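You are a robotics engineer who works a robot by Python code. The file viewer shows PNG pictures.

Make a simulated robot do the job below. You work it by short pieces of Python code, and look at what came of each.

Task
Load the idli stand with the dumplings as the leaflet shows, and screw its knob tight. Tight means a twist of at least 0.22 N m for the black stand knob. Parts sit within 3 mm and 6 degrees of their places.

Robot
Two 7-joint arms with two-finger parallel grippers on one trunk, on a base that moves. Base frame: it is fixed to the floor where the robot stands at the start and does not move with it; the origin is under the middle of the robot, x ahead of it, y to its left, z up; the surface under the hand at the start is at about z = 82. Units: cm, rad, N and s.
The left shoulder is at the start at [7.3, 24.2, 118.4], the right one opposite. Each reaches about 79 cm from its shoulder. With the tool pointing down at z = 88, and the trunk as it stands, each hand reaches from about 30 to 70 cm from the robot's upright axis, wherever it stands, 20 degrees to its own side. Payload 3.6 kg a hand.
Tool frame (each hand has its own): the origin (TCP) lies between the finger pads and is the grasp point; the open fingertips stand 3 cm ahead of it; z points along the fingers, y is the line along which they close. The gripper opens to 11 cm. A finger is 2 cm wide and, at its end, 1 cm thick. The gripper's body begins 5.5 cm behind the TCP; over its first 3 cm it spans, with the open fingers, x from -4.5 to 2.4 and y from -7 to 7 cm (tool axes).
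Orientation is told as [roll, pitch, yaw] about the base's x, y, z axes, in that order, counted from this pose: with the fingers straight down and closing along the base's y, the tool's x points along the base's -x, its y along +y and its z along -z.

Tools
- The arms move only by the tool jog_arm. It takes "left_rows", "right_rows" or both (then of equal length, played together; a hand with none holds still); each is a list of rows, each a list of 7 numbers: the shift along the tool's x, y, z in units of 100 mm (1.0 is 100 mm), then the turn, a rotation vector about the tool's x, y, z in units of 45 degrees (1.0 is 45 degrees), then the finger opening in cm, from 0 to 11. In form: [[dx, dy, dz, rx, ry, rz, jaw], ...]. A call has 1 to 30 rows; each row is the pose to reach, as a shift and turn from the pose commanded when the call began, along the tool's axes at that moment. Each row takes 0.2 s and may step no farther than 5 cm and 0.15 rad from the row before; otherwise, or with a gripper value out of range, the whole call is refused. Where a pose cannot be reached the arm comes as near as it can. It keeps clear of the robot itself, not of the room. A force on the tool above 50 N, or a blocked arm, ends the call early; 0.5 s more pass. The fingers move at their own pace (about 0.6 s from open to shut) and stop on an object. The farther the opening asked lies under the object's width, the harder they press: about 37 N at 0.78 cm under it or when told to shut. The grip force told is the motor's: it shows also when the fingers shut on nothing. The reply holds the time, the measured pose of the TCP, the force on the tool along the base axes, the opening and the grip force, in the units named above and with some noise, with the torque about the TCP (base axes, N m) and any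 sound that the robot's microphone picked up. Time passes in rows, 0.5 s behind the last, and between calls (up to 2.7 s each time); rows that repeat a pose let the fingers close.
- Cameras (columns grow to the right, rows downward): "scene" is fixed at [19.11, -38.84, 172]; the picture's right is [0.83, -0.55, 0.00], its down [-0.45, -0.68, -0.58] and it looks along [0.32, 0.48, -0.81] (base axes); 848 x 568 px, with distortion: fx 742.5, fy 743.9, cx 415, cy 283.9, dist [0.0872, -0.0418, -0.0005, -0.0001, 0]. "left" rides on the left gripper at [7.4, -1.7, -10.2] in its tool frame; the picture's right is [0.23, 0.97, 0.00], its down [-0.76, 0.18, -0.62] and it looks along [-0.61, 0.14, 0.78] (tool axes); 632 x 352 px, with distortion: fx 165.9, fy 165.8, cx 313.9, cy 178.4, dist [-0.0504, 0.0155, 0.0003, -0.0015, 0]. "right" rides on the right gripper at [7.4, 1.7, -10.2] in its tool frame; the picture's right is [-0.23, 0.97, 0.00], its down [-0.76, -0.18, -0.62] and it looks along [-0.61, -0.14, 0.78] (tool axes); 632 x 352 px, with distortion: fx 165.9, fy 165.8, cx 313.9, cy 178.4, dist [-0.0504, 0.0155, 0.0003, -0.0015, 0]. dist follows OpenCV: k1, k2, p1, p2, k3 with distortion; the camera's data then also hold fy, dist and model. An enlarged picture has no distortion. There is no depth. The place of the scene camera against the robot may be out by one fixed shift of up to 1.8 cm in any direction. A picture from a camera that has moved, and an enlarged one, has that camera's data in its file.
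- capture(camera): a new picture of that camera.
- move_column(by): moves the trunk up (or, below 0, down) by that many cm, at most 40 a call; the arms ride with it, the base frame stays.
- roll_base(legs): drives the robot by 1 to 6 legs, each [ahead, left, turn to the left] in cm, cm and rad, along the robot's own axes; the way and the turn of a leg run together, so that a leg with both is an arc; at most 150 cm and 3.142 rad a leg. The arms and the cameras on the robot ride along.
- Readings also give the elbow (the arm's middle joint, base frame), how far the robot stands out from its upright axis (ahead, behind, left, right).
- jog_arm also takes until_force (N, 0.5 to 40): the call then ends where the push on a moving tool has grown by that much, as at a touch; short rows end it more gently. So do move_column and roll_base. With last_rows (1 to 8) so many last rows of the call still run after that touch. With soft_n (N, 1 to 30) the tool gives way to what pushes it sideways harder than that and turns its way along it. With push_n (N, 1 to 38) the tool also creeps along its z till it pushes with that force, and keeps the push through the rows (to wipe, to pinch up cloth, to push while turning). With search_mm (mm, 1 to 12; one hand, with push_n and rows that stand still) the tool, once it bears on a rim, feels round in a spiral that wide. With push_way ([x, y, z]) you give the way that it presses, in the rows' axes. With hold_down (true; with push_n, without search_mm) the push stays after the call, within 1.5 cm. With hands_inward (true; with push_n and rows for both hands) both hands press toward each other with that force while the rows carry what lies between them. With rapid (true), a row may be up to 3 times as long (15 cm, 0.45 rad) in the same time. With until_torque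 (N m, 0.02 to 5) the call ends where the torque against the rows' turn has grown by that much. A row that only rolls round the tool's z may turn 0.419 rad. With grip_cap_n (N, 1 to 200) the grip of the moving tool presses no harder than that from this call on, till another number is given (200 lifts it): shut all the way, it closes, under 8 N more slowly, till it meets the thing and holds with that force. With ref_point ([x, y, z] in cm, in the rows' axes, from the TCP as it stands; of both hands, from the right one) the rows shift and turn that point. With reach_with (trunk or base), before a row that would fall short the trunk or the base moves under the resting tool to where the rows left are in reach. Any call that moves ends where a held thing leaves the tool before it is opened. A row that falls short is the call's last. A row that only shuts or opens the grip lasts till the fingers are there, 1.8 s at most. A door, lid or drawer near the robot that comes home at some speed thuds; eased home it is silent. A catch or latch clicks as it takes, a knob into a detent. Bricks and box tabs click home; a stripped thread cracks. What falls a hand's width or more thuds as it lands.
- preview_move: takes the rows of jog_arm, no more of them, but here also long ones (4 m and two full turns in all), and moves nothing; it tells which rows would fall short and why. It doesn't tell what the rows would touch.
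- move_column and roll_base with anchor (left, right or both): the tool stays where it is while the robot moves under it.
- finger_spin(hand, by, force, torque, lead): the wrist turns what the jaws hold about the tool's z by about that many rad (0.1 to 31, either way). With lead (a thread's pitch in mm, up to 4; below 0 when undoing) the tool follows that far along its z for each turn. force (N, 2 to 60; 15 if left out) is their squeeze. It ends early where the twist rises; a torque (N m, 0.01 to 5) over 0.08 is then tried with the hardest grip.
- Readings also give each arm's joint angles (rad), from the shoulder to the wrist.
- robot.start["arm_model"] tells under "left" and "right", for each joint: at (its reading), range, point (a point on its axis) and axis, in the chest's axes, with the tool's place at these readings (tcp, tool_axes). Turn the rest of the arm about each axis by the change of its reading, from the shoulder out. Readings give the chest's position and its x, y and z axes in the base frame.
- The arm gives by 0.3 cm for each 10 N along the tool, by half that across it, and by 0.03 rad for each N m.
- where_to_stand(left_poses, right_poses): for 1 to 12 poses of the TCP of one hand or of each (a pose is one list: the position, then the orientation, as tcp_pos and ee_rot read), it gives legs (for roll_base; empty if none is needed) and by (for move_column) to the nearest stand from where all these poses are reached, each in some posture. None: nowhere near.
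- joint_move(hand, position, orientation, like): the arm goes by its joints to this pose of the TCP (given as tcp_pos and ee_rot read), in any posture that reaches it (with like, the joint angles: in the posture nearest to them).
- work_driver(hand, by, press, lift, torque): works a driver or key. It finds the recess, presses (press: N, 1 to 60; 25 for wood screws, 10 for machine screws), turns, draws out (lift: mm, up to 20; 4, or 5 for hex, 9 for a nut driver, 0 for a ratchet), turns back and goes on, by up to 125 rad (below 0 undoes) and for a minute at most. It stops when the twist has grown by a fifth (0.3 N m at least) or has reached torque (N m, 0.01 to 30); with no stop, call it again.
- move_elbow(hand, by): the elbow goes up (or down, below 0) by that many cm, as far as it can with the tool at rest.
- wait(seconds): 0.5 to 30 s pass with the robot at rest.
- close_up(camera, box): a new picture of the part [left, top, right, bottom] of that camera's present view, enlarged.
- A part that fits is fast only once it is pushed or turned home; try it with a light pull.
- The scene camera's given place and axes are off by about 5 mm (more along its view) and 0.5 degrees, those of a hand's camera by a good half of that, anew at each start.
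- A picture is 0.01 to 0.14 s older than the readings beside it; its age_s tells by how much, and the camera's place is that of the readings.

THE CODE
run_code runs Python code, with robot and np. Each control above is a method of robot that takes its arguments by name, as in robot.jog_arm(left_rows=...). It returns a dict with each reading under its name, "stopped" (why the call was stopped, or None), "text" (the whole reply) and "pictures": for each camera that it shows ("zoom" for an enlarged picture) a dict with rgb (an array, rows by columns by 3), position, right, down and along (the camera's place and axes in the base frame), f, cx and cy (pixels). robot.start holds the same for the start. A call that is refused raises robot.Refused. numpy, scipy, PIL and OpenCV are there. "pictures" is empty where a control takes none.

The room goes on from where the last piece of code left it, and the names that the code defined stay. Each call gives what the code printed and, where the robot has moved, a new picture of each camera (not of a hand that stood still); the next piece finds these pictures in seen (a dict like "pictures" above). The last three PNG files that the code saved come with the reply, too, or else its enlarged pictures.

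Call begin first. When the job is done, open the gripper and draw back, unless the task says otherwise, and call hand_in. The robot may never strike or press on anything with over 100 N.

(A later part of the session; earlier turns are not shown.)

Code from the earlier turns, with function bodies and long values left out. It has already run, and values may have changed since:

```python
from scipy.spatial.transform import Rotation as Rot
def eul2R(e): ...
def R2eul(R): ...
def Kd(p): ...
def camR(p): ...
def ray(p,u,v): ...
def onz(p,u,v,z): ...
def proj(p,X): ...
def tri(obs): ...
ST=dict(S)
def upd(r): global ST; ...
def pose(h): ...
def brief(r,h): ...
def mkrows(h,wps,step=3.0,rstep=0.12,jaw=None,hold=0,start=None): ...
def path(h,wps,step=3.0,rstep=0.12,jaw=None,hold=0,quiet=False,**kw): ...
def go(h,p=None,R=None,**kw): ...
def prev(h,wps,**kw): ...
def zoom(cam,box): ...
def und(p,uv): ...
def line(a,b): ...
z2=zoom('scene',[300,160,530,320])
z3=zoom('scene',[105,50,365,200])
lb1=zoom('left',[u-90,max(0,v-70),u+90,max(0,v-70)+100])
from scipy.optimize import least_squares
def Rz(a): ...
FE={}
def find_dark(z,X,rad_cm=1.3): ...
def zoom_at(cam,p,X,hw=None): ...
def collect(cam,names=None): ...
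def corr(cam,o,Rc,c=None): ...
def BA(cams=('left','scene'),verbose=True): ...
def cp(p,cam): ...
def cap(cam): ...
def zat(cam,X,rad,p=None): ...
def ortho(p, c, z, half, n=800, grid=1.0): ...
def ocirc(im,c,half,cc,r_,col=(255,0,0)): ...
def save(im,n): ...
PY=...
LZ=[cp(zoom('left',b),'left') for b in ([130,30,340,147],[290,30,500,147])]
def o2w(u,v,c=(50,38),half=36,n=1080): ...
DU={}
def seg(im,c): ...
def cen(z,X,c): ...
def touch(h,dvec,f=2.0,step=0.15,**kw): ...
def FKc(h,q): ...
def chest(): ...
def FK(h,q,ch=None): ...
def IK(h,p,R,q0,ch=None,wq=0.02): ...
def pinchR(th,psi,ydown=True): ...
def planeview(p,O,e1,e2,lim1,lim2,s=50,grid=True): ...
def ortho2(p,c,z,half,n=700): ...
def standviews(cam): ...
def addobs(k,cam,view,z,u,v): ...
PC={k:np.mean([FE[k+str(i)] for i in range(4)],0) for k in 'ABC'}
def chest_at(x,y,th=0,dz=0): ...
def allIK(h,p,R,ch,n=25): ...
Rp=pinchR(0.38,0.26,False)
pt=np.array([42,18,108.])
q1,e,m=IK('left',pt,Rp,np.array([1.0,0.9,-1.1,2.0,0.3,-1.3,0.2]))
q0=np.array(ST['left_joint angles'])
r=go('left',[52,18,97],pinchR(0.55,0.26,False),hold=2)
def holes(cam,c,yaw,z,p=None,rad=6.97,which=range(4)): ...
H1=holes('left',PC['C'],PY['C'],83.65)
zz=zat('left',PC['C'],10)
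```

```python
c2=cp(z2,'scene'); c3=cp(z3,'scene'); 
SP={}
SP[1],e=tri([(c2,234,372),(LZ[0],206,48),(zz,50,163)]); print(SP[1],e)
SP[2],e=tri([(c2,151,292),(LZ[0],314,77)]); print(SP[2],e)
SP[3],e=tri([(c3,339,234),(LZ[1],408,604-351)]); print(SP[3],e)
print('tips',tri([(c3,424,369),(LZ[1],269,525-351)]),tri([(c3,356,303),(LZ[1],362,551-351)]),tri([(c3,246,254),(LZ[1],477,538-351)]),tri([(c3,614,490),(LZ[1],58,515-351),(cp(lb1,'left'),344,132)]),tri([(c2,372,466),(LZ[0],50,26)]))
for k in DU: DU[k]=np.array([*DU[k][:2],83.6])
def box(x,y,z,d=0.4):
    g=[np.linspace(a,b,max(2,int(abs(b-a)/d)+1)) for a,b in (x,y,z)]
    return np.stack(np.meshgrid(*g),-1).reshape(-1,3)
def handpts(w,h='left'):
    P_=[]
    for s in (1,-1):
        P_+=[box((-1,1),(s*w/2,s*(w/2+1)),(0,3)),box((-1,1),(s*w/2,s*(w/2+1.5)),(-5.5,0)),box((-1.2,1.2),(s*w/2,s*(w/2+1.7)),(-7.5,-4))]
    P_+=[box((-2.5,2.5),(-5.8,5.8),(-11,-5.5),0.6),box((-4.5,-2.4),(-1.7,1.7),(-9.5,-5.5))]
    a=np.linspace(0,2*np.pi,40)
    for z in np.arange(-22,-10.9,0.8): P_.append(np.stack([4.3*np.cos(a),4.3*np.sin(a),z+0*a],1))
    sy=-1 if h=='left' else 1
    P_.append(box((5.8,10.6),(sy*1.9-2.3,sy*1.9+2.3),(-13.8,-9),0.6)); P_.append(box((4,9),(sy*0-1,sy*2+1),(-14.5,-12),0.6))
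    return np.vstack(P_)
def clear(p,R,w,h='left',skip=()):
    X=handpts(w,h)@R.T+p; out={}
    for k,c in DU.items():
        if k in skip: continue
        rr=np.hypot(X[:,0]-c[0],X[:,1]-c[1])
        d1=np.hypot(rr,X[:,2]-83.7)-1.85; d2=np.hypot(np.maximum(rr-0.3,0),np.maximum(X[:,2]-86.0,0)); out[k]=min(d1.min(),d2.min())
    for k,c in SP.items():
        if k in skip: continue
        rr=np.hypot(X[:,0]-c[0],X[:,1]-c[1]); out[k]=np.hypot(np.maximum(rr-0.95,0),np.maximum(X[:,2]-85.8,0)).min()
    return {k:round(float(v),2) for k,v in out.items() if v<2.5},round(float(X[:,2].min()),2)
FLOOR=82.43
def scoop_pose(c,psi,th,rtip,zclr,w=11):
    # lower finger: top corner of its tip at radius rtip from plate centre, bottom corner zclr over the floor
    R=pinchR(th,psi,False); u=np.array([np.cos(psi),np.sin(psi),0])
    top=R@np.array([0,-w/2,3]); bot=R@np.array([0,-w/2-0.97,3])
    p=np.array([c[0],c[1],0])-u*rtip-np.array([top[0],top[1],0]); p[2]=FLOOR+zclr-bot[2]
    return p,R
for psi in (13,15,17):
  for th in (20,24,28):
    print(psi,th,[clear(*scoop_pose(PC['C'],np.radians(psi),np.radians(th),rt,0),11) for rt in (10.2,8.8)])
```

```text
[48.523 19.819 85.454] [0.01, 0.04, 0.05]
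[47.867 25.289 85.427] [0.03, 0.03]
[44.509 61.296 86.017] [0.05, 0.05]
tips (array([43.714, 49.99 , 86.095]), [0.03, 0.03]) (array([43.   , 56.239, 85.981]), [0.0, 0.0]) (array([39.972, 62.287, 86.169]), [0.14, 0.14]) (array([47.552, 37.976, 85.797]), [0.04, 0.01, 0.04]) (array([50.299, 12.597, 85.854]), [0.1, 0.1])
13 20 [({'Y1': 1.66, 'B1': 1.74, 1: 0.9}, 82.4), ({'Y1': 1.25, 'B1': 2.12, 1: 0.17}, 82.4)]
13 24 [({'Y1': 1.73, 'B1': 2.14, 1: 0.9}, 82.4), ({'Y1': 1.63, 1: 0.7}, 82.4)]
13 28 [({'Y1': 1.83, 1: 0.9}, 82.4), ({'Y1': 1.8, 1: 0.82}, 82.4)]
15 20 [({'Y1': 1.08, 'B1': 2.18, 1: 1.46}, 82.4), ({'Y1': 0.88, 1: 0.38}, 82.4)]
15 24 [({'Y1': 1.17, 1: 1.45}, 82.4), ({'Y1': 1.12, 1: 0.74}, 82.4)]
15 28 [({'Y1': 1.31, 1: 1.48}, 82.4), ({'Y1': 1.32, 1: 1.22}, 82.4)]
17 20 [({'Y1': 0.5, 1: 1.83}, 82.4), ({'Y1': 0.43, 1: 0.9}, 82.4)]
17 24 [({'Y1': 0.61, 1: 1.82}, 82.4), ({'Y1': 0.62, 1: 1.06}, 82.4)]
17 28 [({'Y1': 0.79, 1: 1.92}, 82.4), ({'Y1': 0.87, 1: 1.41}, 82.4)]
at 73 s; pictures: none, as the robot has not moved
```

```python
def fine(h,p,R=None,n=3,tol=0.05,**kw):
    p=np.array(p,float)
    if R is not None and np.shape(R)==(3,): R=eul2R(R)
    for i in range(n):
        pp,RR=pose(h)
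        if np.linalg.norm(pp-p)<tol and (R is None or np.linalg.norm(Rot.from_matrix(RR.T@R).as_rotvec())<0.005): break
        r=go(h,p,R,quiet=True,hold=1,**kw)
    pp,RR=pose(h); print('fine err',pp-p, None if R is None else Rot.from_matrix(RR@R.T).as_rotvec())
psi=np.radians(15); th=np.radians(25)
p,R=scoop_pose(PC['C'],psi,th,10.0,4.0); r=go('left',p,R,step=2)
p,R=scoop_pose(PC['C'],psi,th,10.0,0.6); r=go('left',p,R,step=0.8); fine('left',p,R)
r=touch('left',[0,0,-1.0],f=1.5,step=0.05)
def tipinfo(c,w=None):
    p,R=pose('left'); w=ST['left_grip_width'] if w is None else w
    top=p+R@np.array([0,-w/2,3]); bot=p+R@np.array([0,-w/2-0.97,3])
    print('tip top',top,'r',round(np.linalg.norm((top-c)[:2]),2),'bot z',round(bot[2],2)); return top
top=tipinfo(PC['C'])
zz=zat('left',top,2.0); save(zz['rgb'],'a.png')
zz=zat('scene',top,6.0); save(zz['rgb'],'b.png')
```

```text
t 74.1 left pos [54.81, 17.95, 93.38] rot [1.129, 0.002, -1.317] F [-0.4, 1.1, 0.0] T [-0.01, -0.01, -0.01] w 10.98 gf 0.1 stop None
   >> ["left joints allow a turn about the tool's z of: [3.84, -6.283]"]
t 75.6 left pos [55.09, 17.78, 90.25] rot [1.135, -0.005, -1.307] F [-1.2, -0.6, -0.5] T [-0.01, -0.01, -0.01] w 10.98 gf 0.0 stop None
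   >> ["left joints allow a turn about the tool's z of: [4.014, -6.283]"]
fine err [-0.028  0.035  0.138] [-0.005  0.001 -0.   ]
t 80.7 left pos [54.89, 17.78, 89.65] rot [1.132, -0.004, -1.309] F [-0.4, -0.6, 0.3] T [0.0, 0.01, 0.02] w 10.98 gf 0.1 stop stopped in row 14 (left hand): the force on the tool changed by as much as was asked; the commanded pose now lies on the row's line, as far along as the tool got
   >> ["left joints allow a turn about the tool's z of: [4.014, -6.283]", "stopped in row 14 (left hand): the force on the tool changed by as much as was asked; the commanded pose now lies on the row's line, as far along as the tool got"]
tip top [55.267 17.855 83.406] r 10.12 bot z 82.53
at 81 s; pictures: scene, left, a.png, b.png
```

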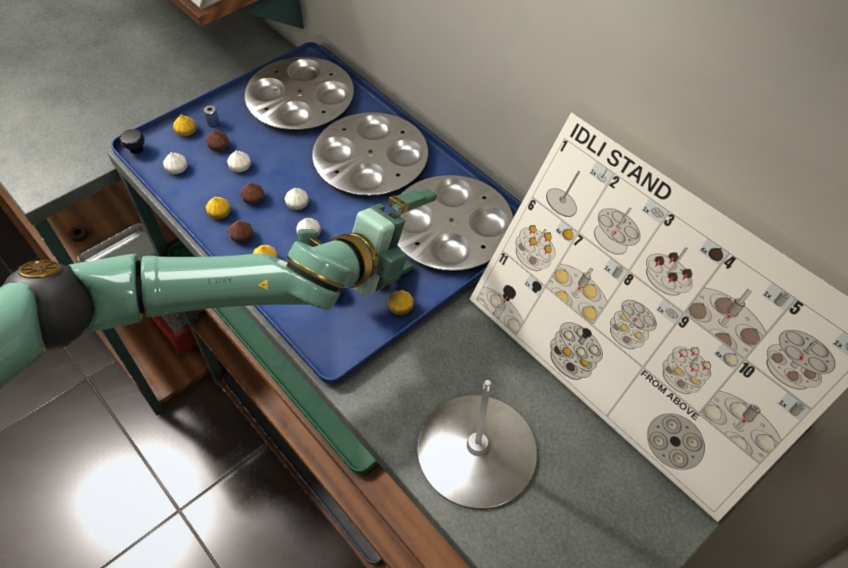

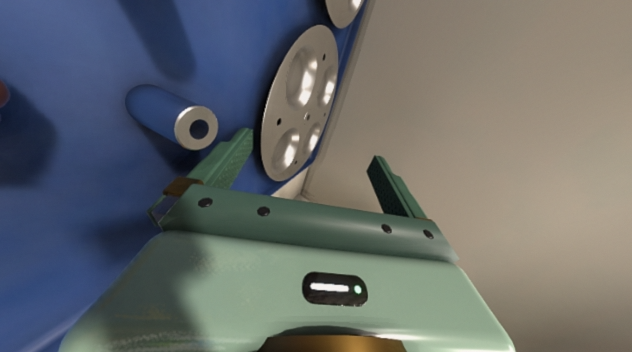

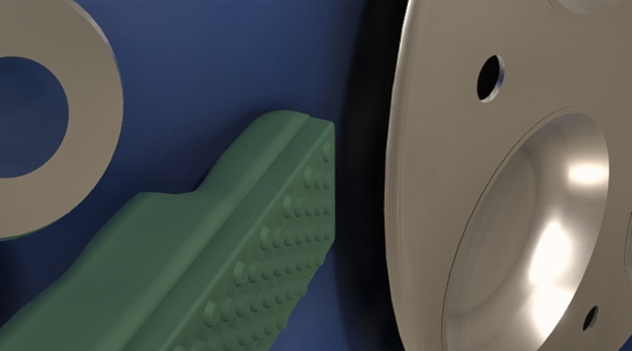

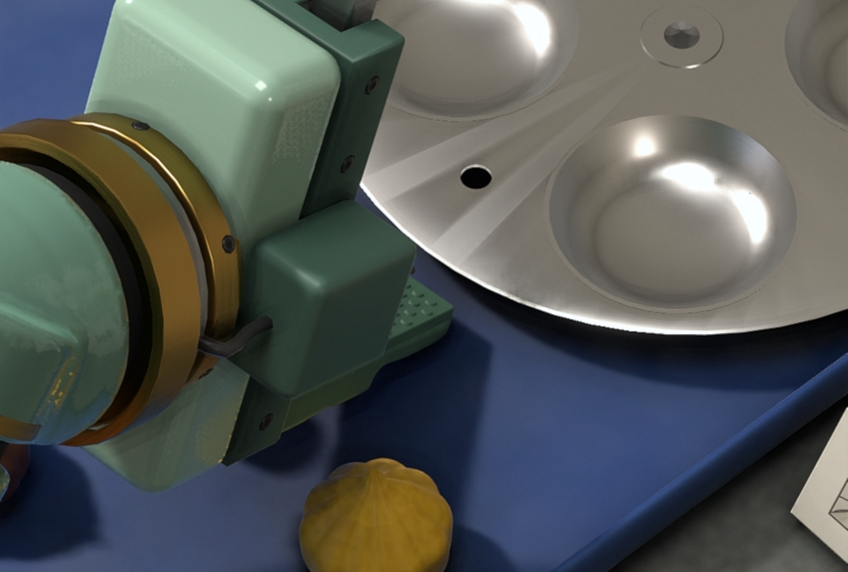

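```python
r=touch('left',[0,0,-0.5],f=2.5,step=0.05); tipinfo(PC['C'])
r=upd(robot.wait(seconds=1.0)); brief(r,'left')
```

```text
t 82.7 left pos [54.91, 17.82, 89.6] rot [1.132, -0.003, -1.309] F [-0.5, 0.6, 1.7] T [0.07, 0.09, -0.01] w 10.98 gf 0.0 stop stopped in row 8 (left hand): the force on the tool changed by as much as was asked; the commanded pose now lies on the row's line, as far along as the tool got
   >> ["left joints allow a turn about the tool's z of: [4.014, -6.283]", "stopped in row 8 (left hand): the force on the tool changed by as much as was asked; the commanded pose now lies on the row's line, as far along as the tool got"]
tip top [55.285 17.901 83.356] r 10.09 bot z 82.48
t 83.7 left pos [54.9, 17.81, 89.6] rot [1.132, -0.002, -1.308] F [-0.9, 0.1, 1.7] T [0.06, 0.03, 0.02] w 10.98 gf 0.0 stop None
at 84 s; pictures: scene
```

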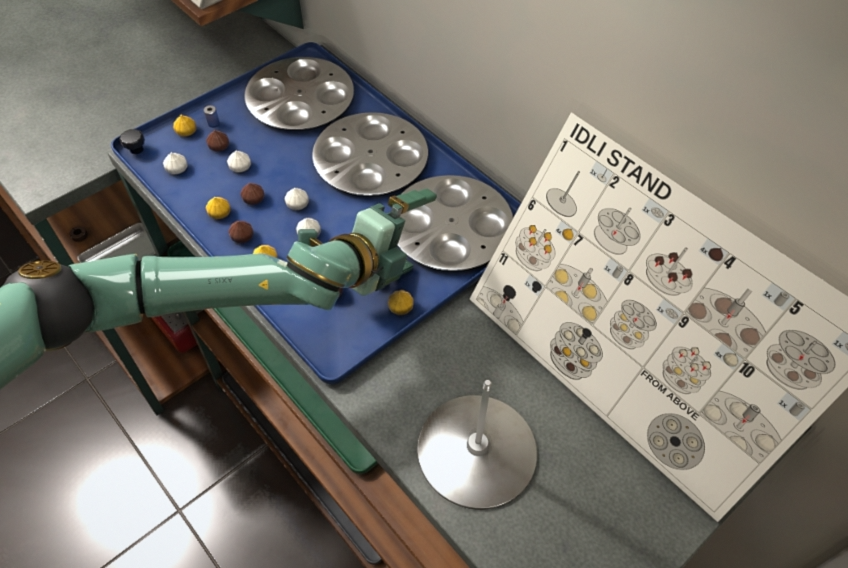

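```python
u=np.array([np.cos(psi),np.sin(psi),0])
r=touch('left',u*1.35,f=6,step=0.1); top=tipinfo(PC['C'])
H1=holes('left',PC['C'],PY['C'],83.65)
for i,o in H1.items(): print(i,onz(*o,83.65)-FE['C%d'%i])
zz=zat('left',top,2.0); save(zz['rgb'],'a.png')
zz=zat('scene',top,6.0); save(zz['rgb'],'b.png')
```

```text
t 86.5 left pos [55.94, 17.99, 89.66] rot [1.126, -0.001, -1.307] F [-0.7, 0.5, 2.2] T [0.06, 0.08, 0.0] w 10.98 gf 0.0 stop stopped in row 11 (left hand): the force on the tool changed by as much as was asked; the commanded pose now lies on the row's line, as far along as the tool got
   >> ["left joints allow a turn about the tool's z of: [4.014, -6.283]", "stopped in row 11 (left hand): the force on the tool changed by as much as was asked; the commanded pose now lies on the row's line, as far along as the tool got"]
tip top [56.276 18.074 83.413] r 9.09 bot z 82.54
0 [-0.132  0.08   0.042]
1 [-0.149 -0.018  0.02 ]
2 [-0.086  0.051 -0.006]
3 [-0.164  0.172  0.029]
at 86 s; pictures: scene, left, a.png, b.png
```

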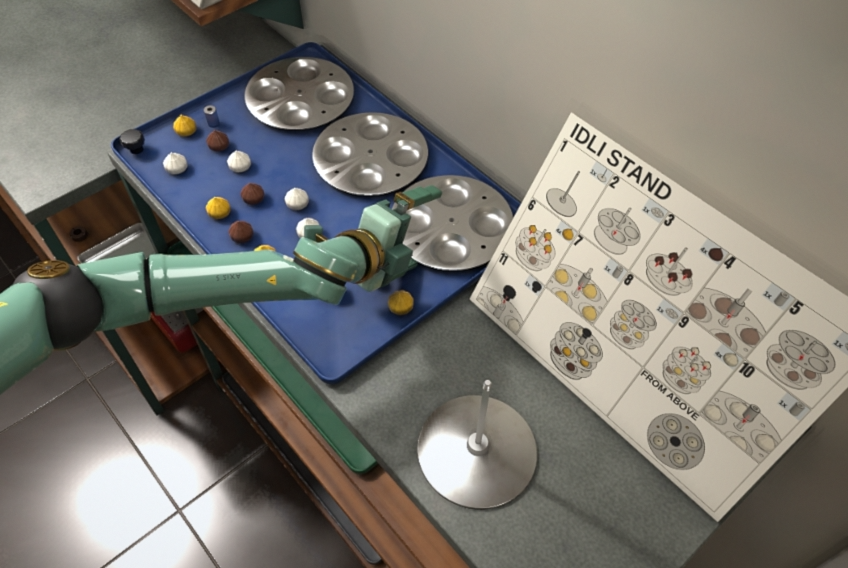

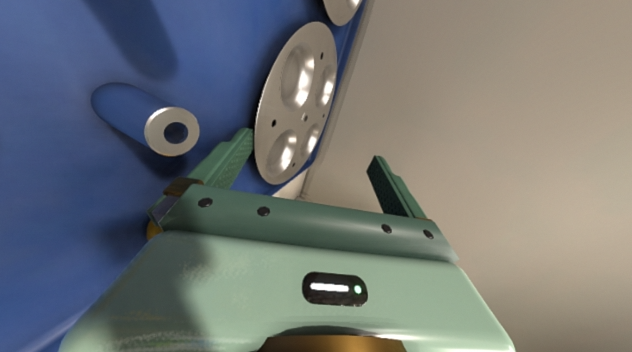

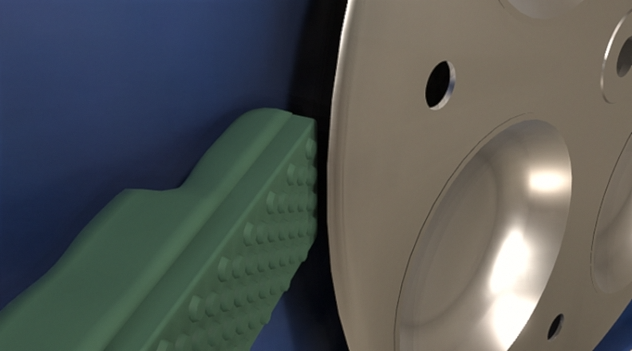

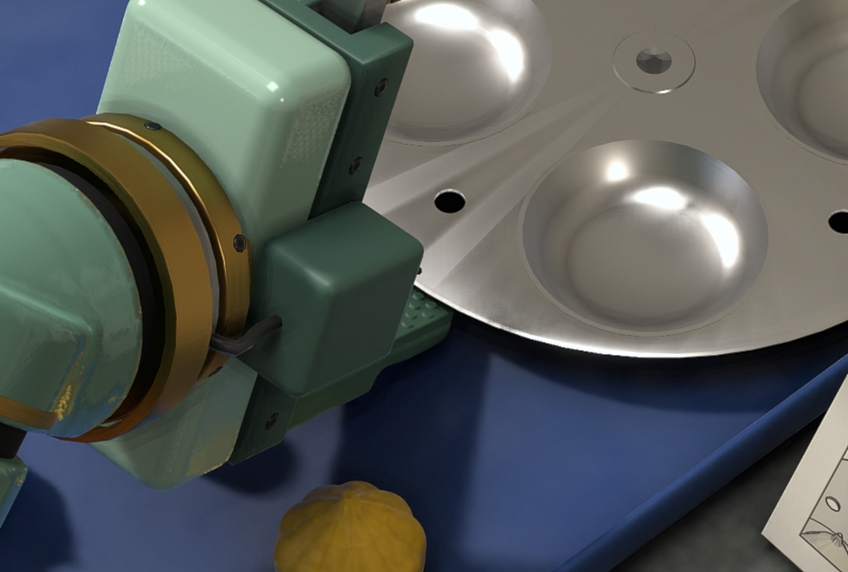

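```python
r=touch('left',u*0.7+np.array([0,0,0.06]),f=6,step=0.07); top=tipinfo(PC['C'])
H1=holes('left',PC['C'],PY['C'],83.65)
for i,o in H1.items(): print(i,onz(*o,83.65)-FE['C%d'%i])
zz=zat('left',top,2.0); save(zz['rgb'],'a.png')
zz=zat('scene',top,6.0); save(zz['rgb'],'b.png')
```

```text
t 89.1 left pos [56.51, 18.16, 89.65] rot [1.138, 0.0, -1.308] F [-0.7, 0.4, -0.9] T [0.01, 0.04, -0.01] w 11.02 gf 0.5 stop None
   >> ["left joints allow a turn about the tool's z of: [4.014, -6.283]"]
tip top [56.908 18.267 83.39 ] r 8.43 bot z 82.51
0 [0.869 0.279 0.042]
1 [0.889 0.304 0.02 ]
2 [ 0.885  0.242 -0.006]
3 [0.902 0.236 0.029]
at 89 s; pictures: scene, left, a.png, b.png
```

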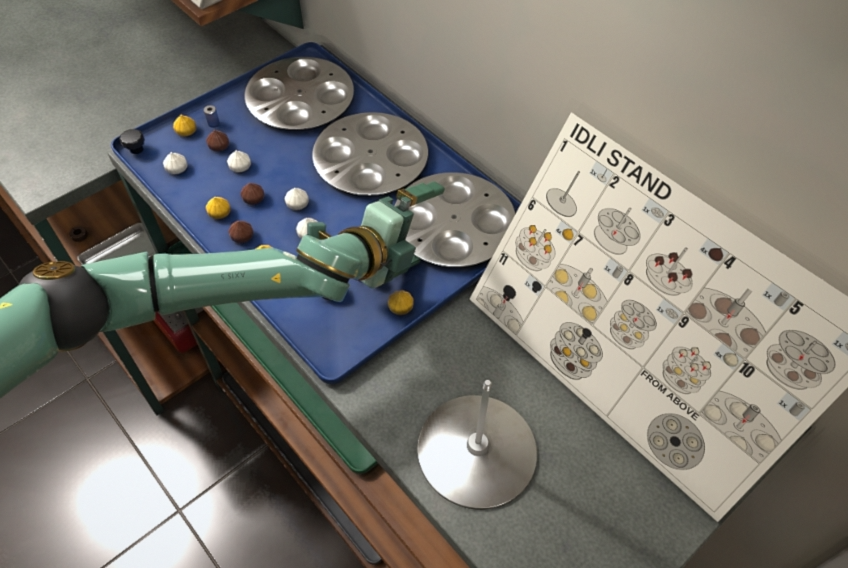

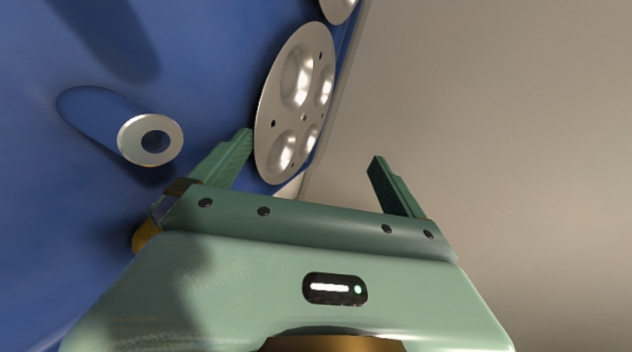

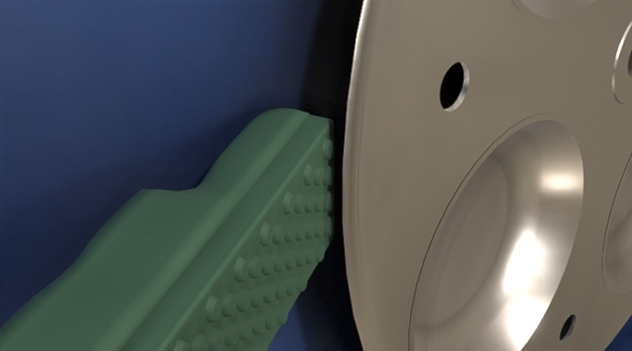

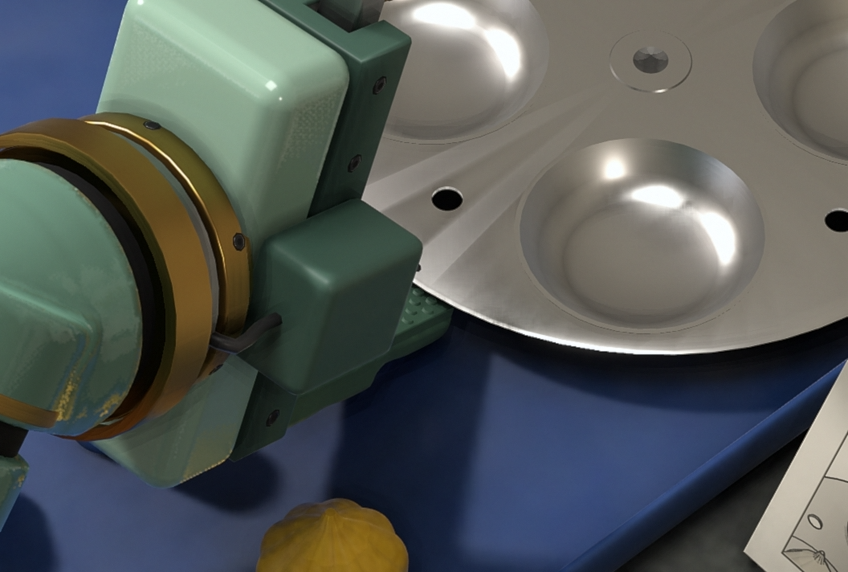

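```python
PC['C']=PC['C']+np.array([0.9,0.26,0])
r=touch('left',-u*0.6+np.array([0,0,1.5]),f=8,step=0.5)
th=np.radians(55)
p,R=scoop_pose(PC['C'],psi,th,9.8,1.5)
print(clear(p,R,11))
def about(h,pt_tool,dpos,R1,n,jaw=None):
    # waypoints that carry a tool-fixed point along a line while the tool turns
    p0,Ra=pose(h); c0=p0+Ra@pt_tool; rv=Rot.from_matrix(Ra.T@R1).as_rotvec(); w=[]
    for i in range(1,n+1):
        Ri=Ra@Rot.from_rotvec(rv*i/n).as_matrix(); w.append((c0+np.array(dpos)*i/n-Ri@pt_tool,Ri,jaw))
    return w
tp=np.array([0,-5.5,3.]); p0,Ra=pose('left')
r=path('left',about('left',tp,(p+R@tp)-(p0+Ra@tp),R,8)); tipinfo(PC['C'])
print(r['left_joint angles'])
p,R=scoop_pose(PC['C'],psi,th,9.8,0.5); r=go('left',p,R,step=0.4)
r=touch('left',[0,0,-1.0],f=2.5,step=0.05); top=tipinfo(PC['C'])
```

```text
t 90.4 left pos [55.83, 18.2, 90.97] rot [1.138, -0.002, -1.308] F [0.1, 0.7, 0.6] T [0.0, 0.01, 0.0] w 11.01 gf 0.0 stop None
   >> ["left joints allow a turn about the tool's z of: [4.014, -6.283]"]
({}, 83.91)
t 92.7 left pos [59.25, 18.95, 90.21] rot [0.614, 0.002, -1.313] F [-0.1, 0.0, 0.1] T [-0.02, -0.02, -0.01] w 11.01 gf 0.0 stop None
   >> ["left joints allow a turn about the tool's z of: [1.92, -4.014]"]
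tip top [56.568 18.254 84.586] r 9.7 bot z 84.03
[1.435, 0.4, -1.101, 0.374, 1.262, -0.993, -1.049]
t 93.6 left pos [58.98, 19.21, 89.17] rot [0.606, -0.003, -1.314] F [-0.2, 0.2, -0.2] T [-0.02, 0.01, 0.0] w 11.01 gf 0.1 stop None
   >> ["left joints allow a turn about the tool's z of: [1.92, -4.189]"]
t 96.4 left pos [58.81, 18.97, 88.65] rot [0.608, -0.003, -1.314] F [-0.5, -0.4, 0.1] T [0.03, -0.02, 0.01] w 11.01 gf 0.1 stop stopped in row 11 (left hand): the force on the tool changed by as much as was asked; the commanded pose now lies on the row's line, as far along as the tool got
   >> ["left joints allow a turn about the tool's z of: [1.92, -4.189]", "stopped in row 11 (left hand): the force on the tool changed by as much as was asked; the commanded pose now lies on the row's line, as far along as the tool got"]
tip top [56.101 18.241 83.043] r 10.15 bot z 82.49
at 96 s; pictures: scene, left
```

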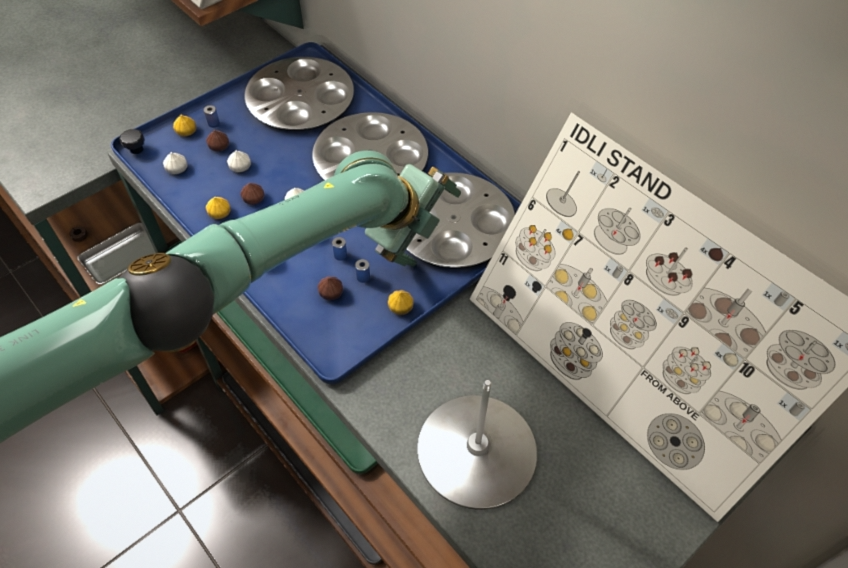

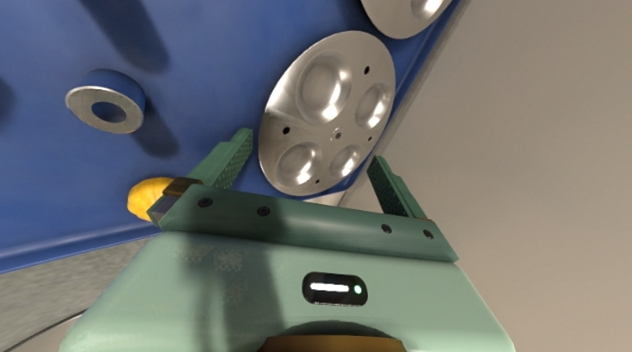

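```python
r=go('left',pose('left')[0]+np.array([-0.3,0,2.0]),None,step=0.7)
r=upd(robot.roll_base(legs=[[7,4,0]],anchor='left')); brief(r,'left'); print(r['left_joint angles'],r['robot x, y, heading'])
p,R=scoop_pose(PC['C'],psi,th,9.8,0.5); r=go('left',p,R,step=0.4); fine('left',p,R,n=1)
r=touch('left',[0,0,-1.0],f=2.5,step=0.05); top=tipinfo(PC['C'])
```

```text
t 97.5 left pos [58.53, 19.08, 90.6] rot [0.606, -0.003, -1.313] F [0.3, 0.5, 0.4] T [-0.01, -0.01, 0.05] w 11.01 gf 0.0 stop None
   >> ["left joints allow a turn about the tool's z of: [1.92, -4.014]"]
t 99.6 left pos [58.49, 19.19, 90.46] rot [0.606, -0.003, -1.314] F [0.1, -0.1, -0.4] T [0.03, 0.03, 0.0] w 11.01 gf 0.0 stop None
[1.279, 0.778, -1.197, 1.257, 1.185, -1.257, -0.415] [-9.09, -18.12, -0.004]
t 100.9 left pos [59.05, 18.95, 89.24] rot [0.609, 0.002, -1.308] F [-0.7, 1.1, 0.9] T [-0.01, -0.03, 0.03] w 11.01 gf 0.1 stop None
   >> ["left joints allow a turn about the tool's z of: [2.618, -5.411]"]
fine err [0.028 0.02  0.032] [ 0.     0.003 -0.001]
t 104.5 left pos [59.18, 19.02, 88.72] rot [0.611, 0.002, -1.307] F [0.0, 0.9, 0.5] T [-0.04, -0.02, 0.01] w 11.01 gf 0.1 stop stopped in row 13 (left hand): the force on the tool changed by as much as was asked; the commanded pose now lies on the row's line, as far along as the tool got
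   >> ["left joints allow a turn about the tool's z of: [2.618, -5.411]", "stopped in row 13 (left hand): the force on the tool changed by as much as was asked; the commanded pose now lies on the row's line, as far along as the tool got"]
tip top [56.486 18.304 83.105] r 9.77 bot z 82.55
at 104 s; pictures: scene, right
```

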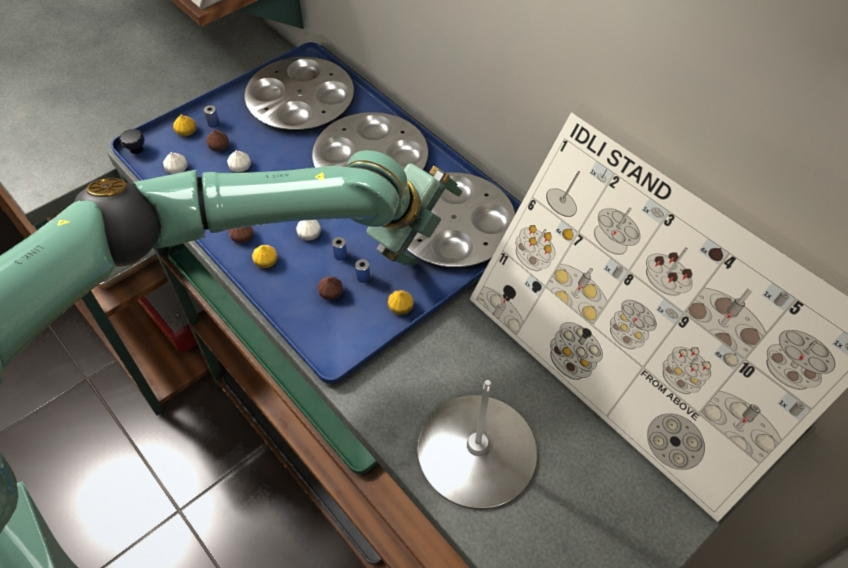

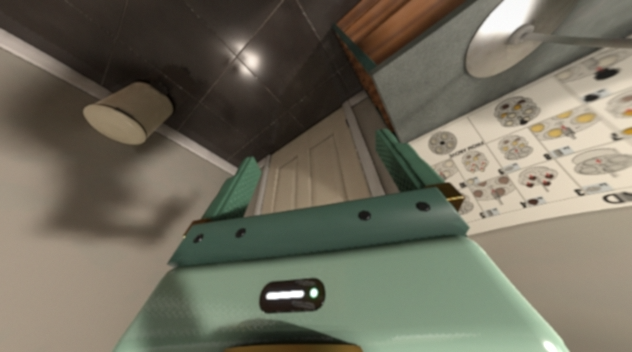

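```python
r=touch('left',u*0.9+np.array([0,0,0.02]),f=7,step=0.08); top=tipinfo(PC['C'])
H1=holes('left',PC['C'],PY['C'],83.65)
for i,o in H1.items(): print(i,onz(*o,83.65)-FE['C%d'%i])
zz=zat('left',top,2.0); save(zz['rgb'],'a.png')
zz=zat('scene',top,6.0); save(zz['rgb'],'b.png')
```

```text
t 107.3 left pos [59.89, 19.29, 88.61] rot [0.607, 0.003, -1.311] F [-3.7, -0.1, -0.8] T [0.0, 0.2, -0.02] w 11.02 gf 0.4 stop None
   >> ["left joints allow a turn about the tool's z of: [2.618, -5.236]"]
tip top [57.166 18.583 83.003] r 9.04 bot z 82.45
0 [0.933 0.445 0.042]
1 [0.974 0.378 0.02 ]
2 [ 1.032  0.332 -0.006]
3 [1.046 0.384 0.029]
at 107 s; pictures: scene, left, a.png, b.png
```

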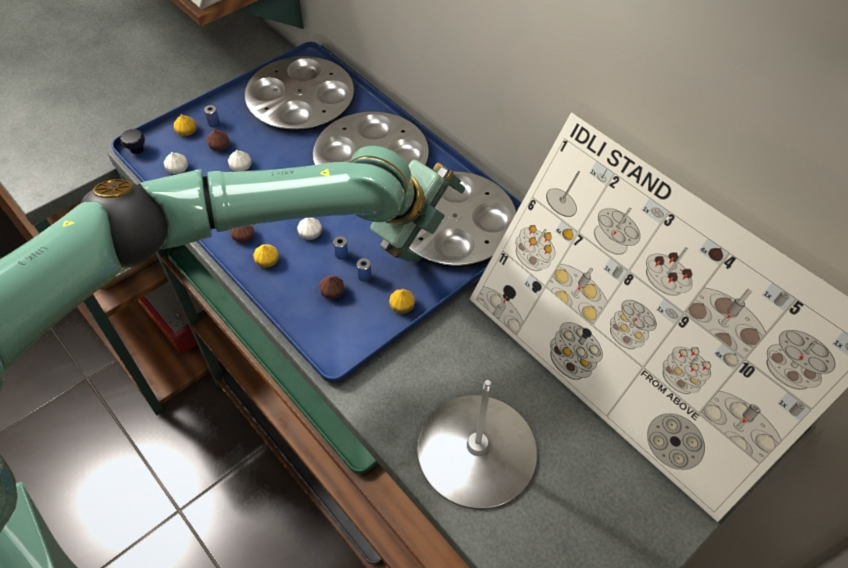

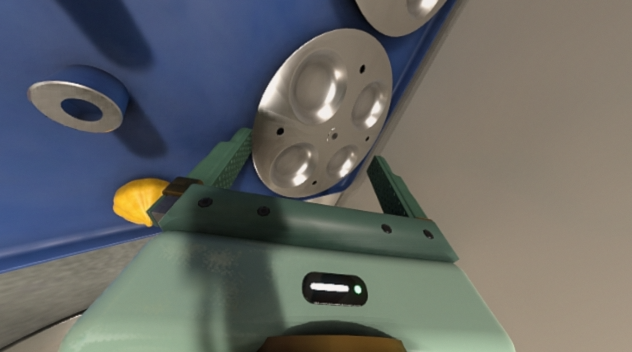

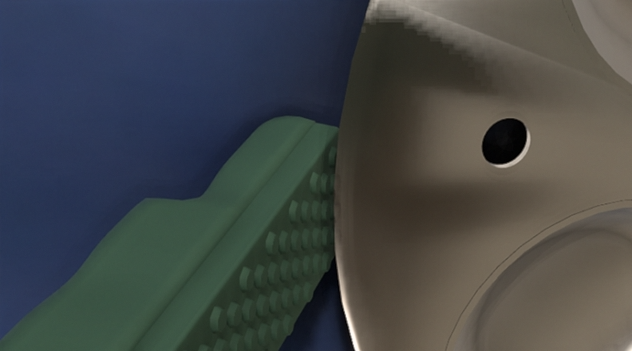

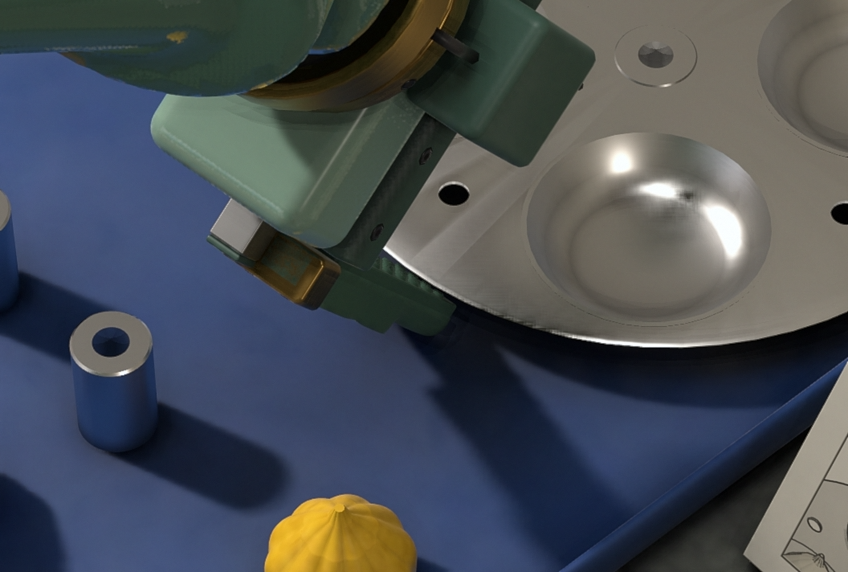

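```python
def platefit(obs,x0,rad=6.97,prior=(3,0.2)):
    # obs: list of (hole index, picture, u, v); x0 = centre(3), rotvec(3)
    def pts(x): 
        R=Rot.from_rotvec(x[3:]).as_matrix(); return [x[:3]+R@(rad*np.array([np.cos(i*np.pi/2),np.sin(i*np.pi/2),0])) for i in range(4)]+[x[:3]+R@np.array([0,0,0.1])]
    def f(x):
        P_=pts(x); out=[]
        for i,p,u_,v_ in obs:
            o,w=ray(p,u_,v_); d_=P_[i]-o; out+=list((d_-w*(d_@w))/0.03)
        return np.r_[out,(x[:3]-x0[:3])/prior[0],(x[3:]-x0[3:])/prior[1]]
    s=least_squares(f,x0,loss='soft_l1'); return s.x,np.sqrt((f(s.x)[:-6]**2).mean())*0.03
def holes3(cam,x,p=None,rad=6.97,which=range(4)):
    p=p or cap(cam); R=Rot.from_rotvec(x[3:]).as_matrix(); out=[]
    for i in which:
        X=x[:3]+R@(rad*np.array([np.cos(i*np.pi/2),np.sin(i*np.pi/2),0])); uv=proj(p,X)[0]
        if not(0<uv[0]<p['rgb'].shape[1] and 0<uv[1]<p['rgb'].shape[0]): continue
        zz=zat(cam,X,1.0,p); b=find_dark(zz,X)
        if b: out.append((i,zz,b[0],b[1]))
    return out
def showplate(x):
    R=Rot.from_rotvec(x[3:]).as_matrix(); print('centre',x[:3],'euler deg',np.degrees(Rot.from_matrix(R).as_euler('xyz')))
def trayshift():
    p=cap('scene'); out=[]
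    for k in ('Y1','W4','Y4'):
        X=DU[k]; b=zat('scene',X,3,p); c=cen(b,X,k[0])
        if c: out.append((k,onz(b,*c[:2],83.6)[:2].round(2)))
    print(out)
trayshift()
r=touch('left',u*0.15+np.array([0,0,1.0]),f=7,step=0.1); top=tipinfo(PC['C'])
XP=np.r_[PC['C']+[0.1,0.1,0.3],0,0.05,PY['C']]
ob=holes3('left',XP); XP,e=platefit(ob,XP); print(len(ob),e); showplate(XP)
trayshift()
zz=zat('left',top,2.0); save(zz['rgb'],'a.png')
zz=zat('scene',top+4*u,11.0); save(zz['rgb'],'b.png')
```

```text
[('Y1', array([50.39, 12.29])), ('W4', array([35.11, 55.42])), ('Y4', array([39.98, 62.69]))]
t 109.9 left pos [60.15, 19.3, 89.62] rot [0.61, 0.003, -1.308] F [-1.6, -0.4, -1.4] T [-0.03, 0.14, 0.0] w 11.02 gf 0.7 stop None
   >> ["left joints allow a turn about the tool's z of: [2.618, -5.236]"]
tip top [57.444 18.589 84.005] r 8.77 bot z 83.45
4 0.002574785271937386
centre [66.156 21.111 84.246] euler deg [-2.101  3.967  6.836]
[('Y1', array([50.44, 12.3 ])), ('W4', array([35.17, 55.61])), ('Y4', array([40.  , 62.68]))]
at 110 s; pictures: scene, left, a.png, b.png
```

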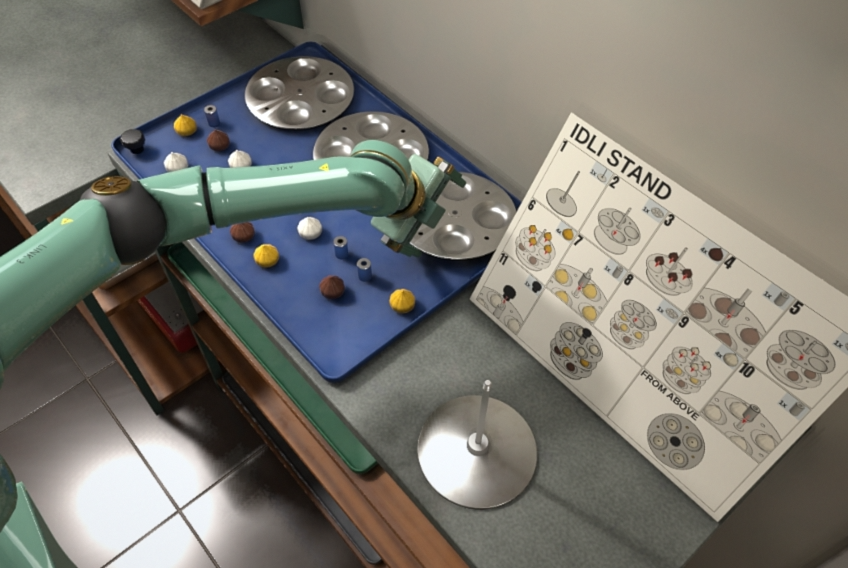

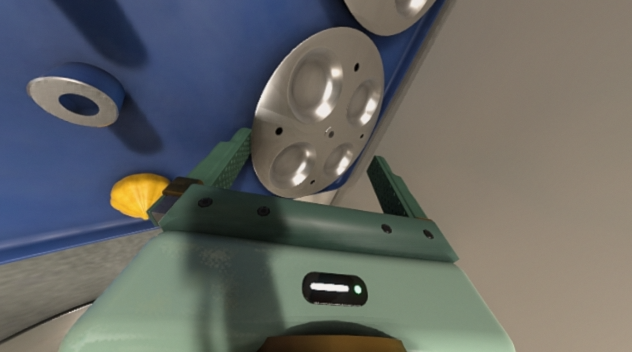

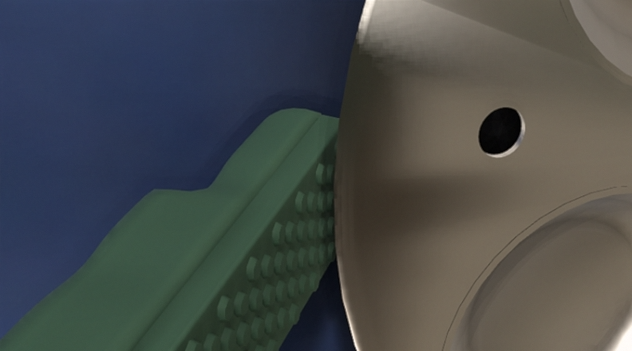

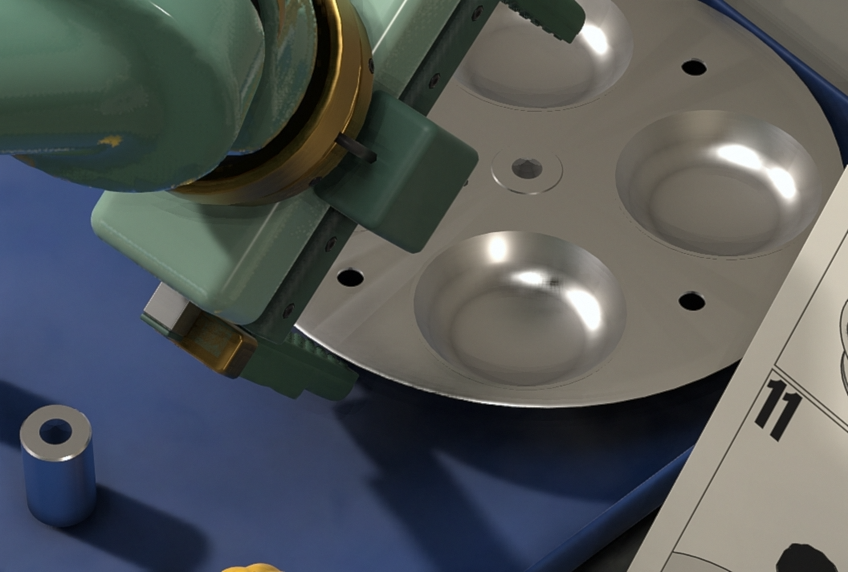

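```python
def rimtool(x,h='left'):
    p,R=pose(h); Rp_=Rot.from_rotvec(x[3:]).as_matrix()
    a=np.linspace(0,2*np.pi,1441); X=x[:3]+(9.4*np.stack([np.cos(a),np.sin(a),0*a],1))@Rp_.T
    q=(X-p)@R; m=np.abs(q[:,0])<1; i=np.argmin(np.where(m,q[:,2],1e9))
    print('rim in tool',q[i],'centre in tool',R.T@(x[:3]-p),'normal in tool',R.T@Rp_[:,2]); return q[i]
rimtool(XP)
R1=pinchR(np.radians(22),psi,False)
w_=about('left',np.array([0,-5.5,2.55]),u*0.35+np.array([0,0,2.3]),R1,22)
print(clear(w_[-1][0],R1,11))
r=path('left',w_,until_force=7); top=tipinfo(PC['C'])
XP=XP+np.array([0.15,0.05,1.15,0,0.12,0])
ob=holes3('left',XP)+holes3('scene',XP); XP,e=platefit(ob,XP); print(len(ob),e); showplate(XP); rimtool(XP)
trayshift()
zz=zat('left',top,2.0); save(zz['rgb'],'a.png')
zz=zat('scene',top+4*u,11.0); save(zz['rgb'],'b.png')
```

```text
rim in tool [-0.162 -5.216  2.056] centre in tool [0.172 2.061 7.997] normal in tool [ 0.029  0.631 -0.775]
({}, 85.58)
t 114.8 left pos [57.23, 18.54, 92.82] rot [1.187, -0.002, -1.307] F [-0.5, -0.3, -0.6] T [-0.02, 0.04, 0.01] w 11.02 gf 0.6 stop None
   >> ["left joints allow a turn about the tool's z of: [4.014, -4.887]"]
tip top [57.927 18.715 86.588] r 8.27 bot z 85.69
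6 0.025794368406254087
centre [66.229 21.086 84.911] euler deg [-0.118 12.384  6.995]
rim in tool [ 0.195 -5.415  2.367] centre in tool [ 0.128 -3.831 11.632] normal in tool [-0.03   0.985 -0.169]
[('Y1', array([50.44, 12.29])), ('W4', array([35.14, 55.42])), ('Y4', array([40.  , 62.68]))]
at 115 s; pictures: scene, left, a.png, b.png
```

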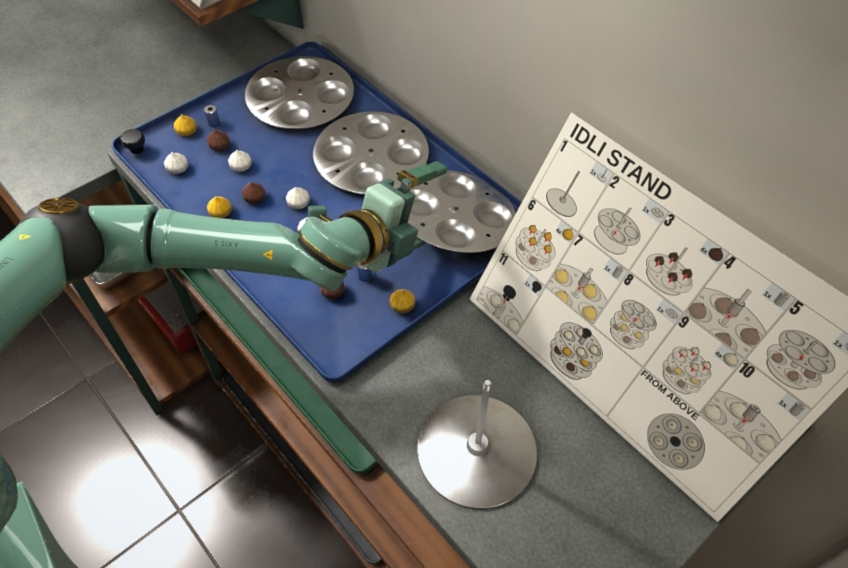

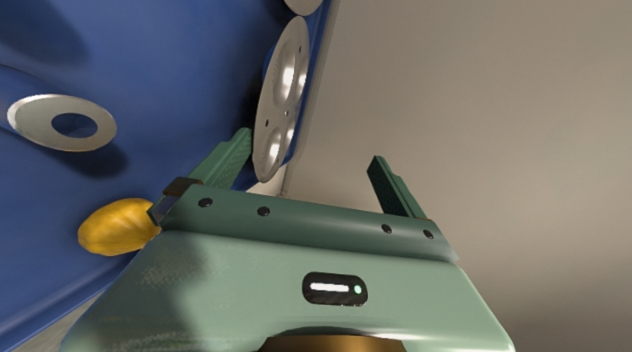

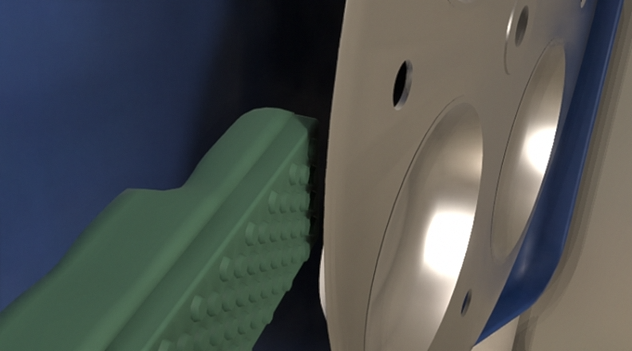

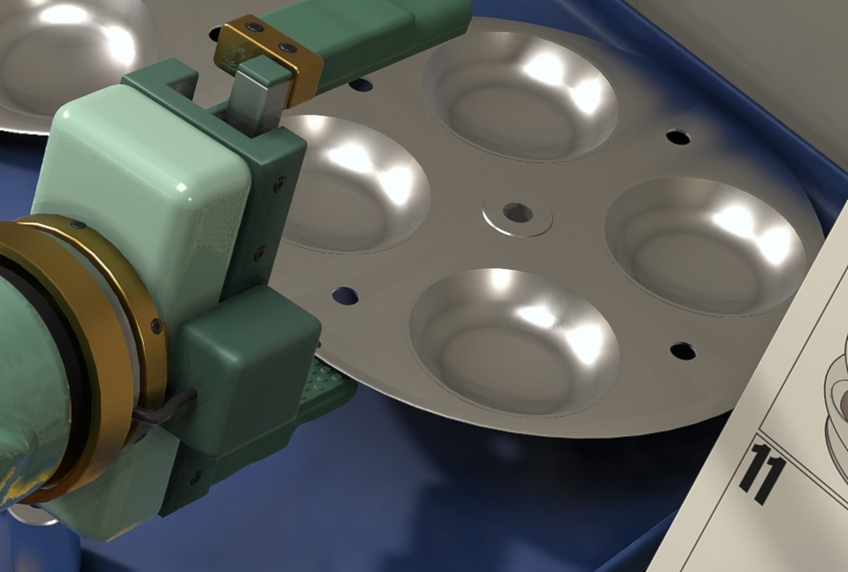

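```python
r=touch('left',u*1.9+np.array([0,0,-0.25]),f=5,step=0.1); top=tipinfo(PC['C'])
XP=XP+np.array([0.05,0.0,0.2,0,0.02,0])
ob=holes3('left',XP)+holes3('scene',XP); XP,e=platefit(ob,XP); print(len(ob),e); showplate(XP); rimtool(XP)
trayshift()
zz=zat('left',top,2.0); save(zz['rgb'],'a.png')
zz=zat('scene',top+4*u,11.0); save(zz['rgb'],'b.png')
```

```text
t 119.2 left pos [59.11, 19.23, 92.58] rot [1.187, -0.002, -1.307] F [-0.9, -0.4, 0.7] T [0.0, 0.03, -0.03] w 11.02 gf 0.9 stop None
   >> ["left joints allow a turn about the tool's z of: [4.014, -5.236]"]
tip top [59.807 19.405 86.348] r 6.28 bot z 85.45
6 0.03037755273101282
centre [66.33  21.201 85.113] euler deg [-0.04  14.651  7.372]
rim in tool [ 0.07  -5.341  0.415] centre in tool [ 0.035 -4.121  9.736] normal in tool [-0.035  0.991 -0.13 ]
[('Y1', array([50.44, 12.29])), ('W4', array([35.14, 55.42])), ('Y4', array([40.  , 62.68]))]
at 119 s; pictures: scene, left, a.png, b.png
```

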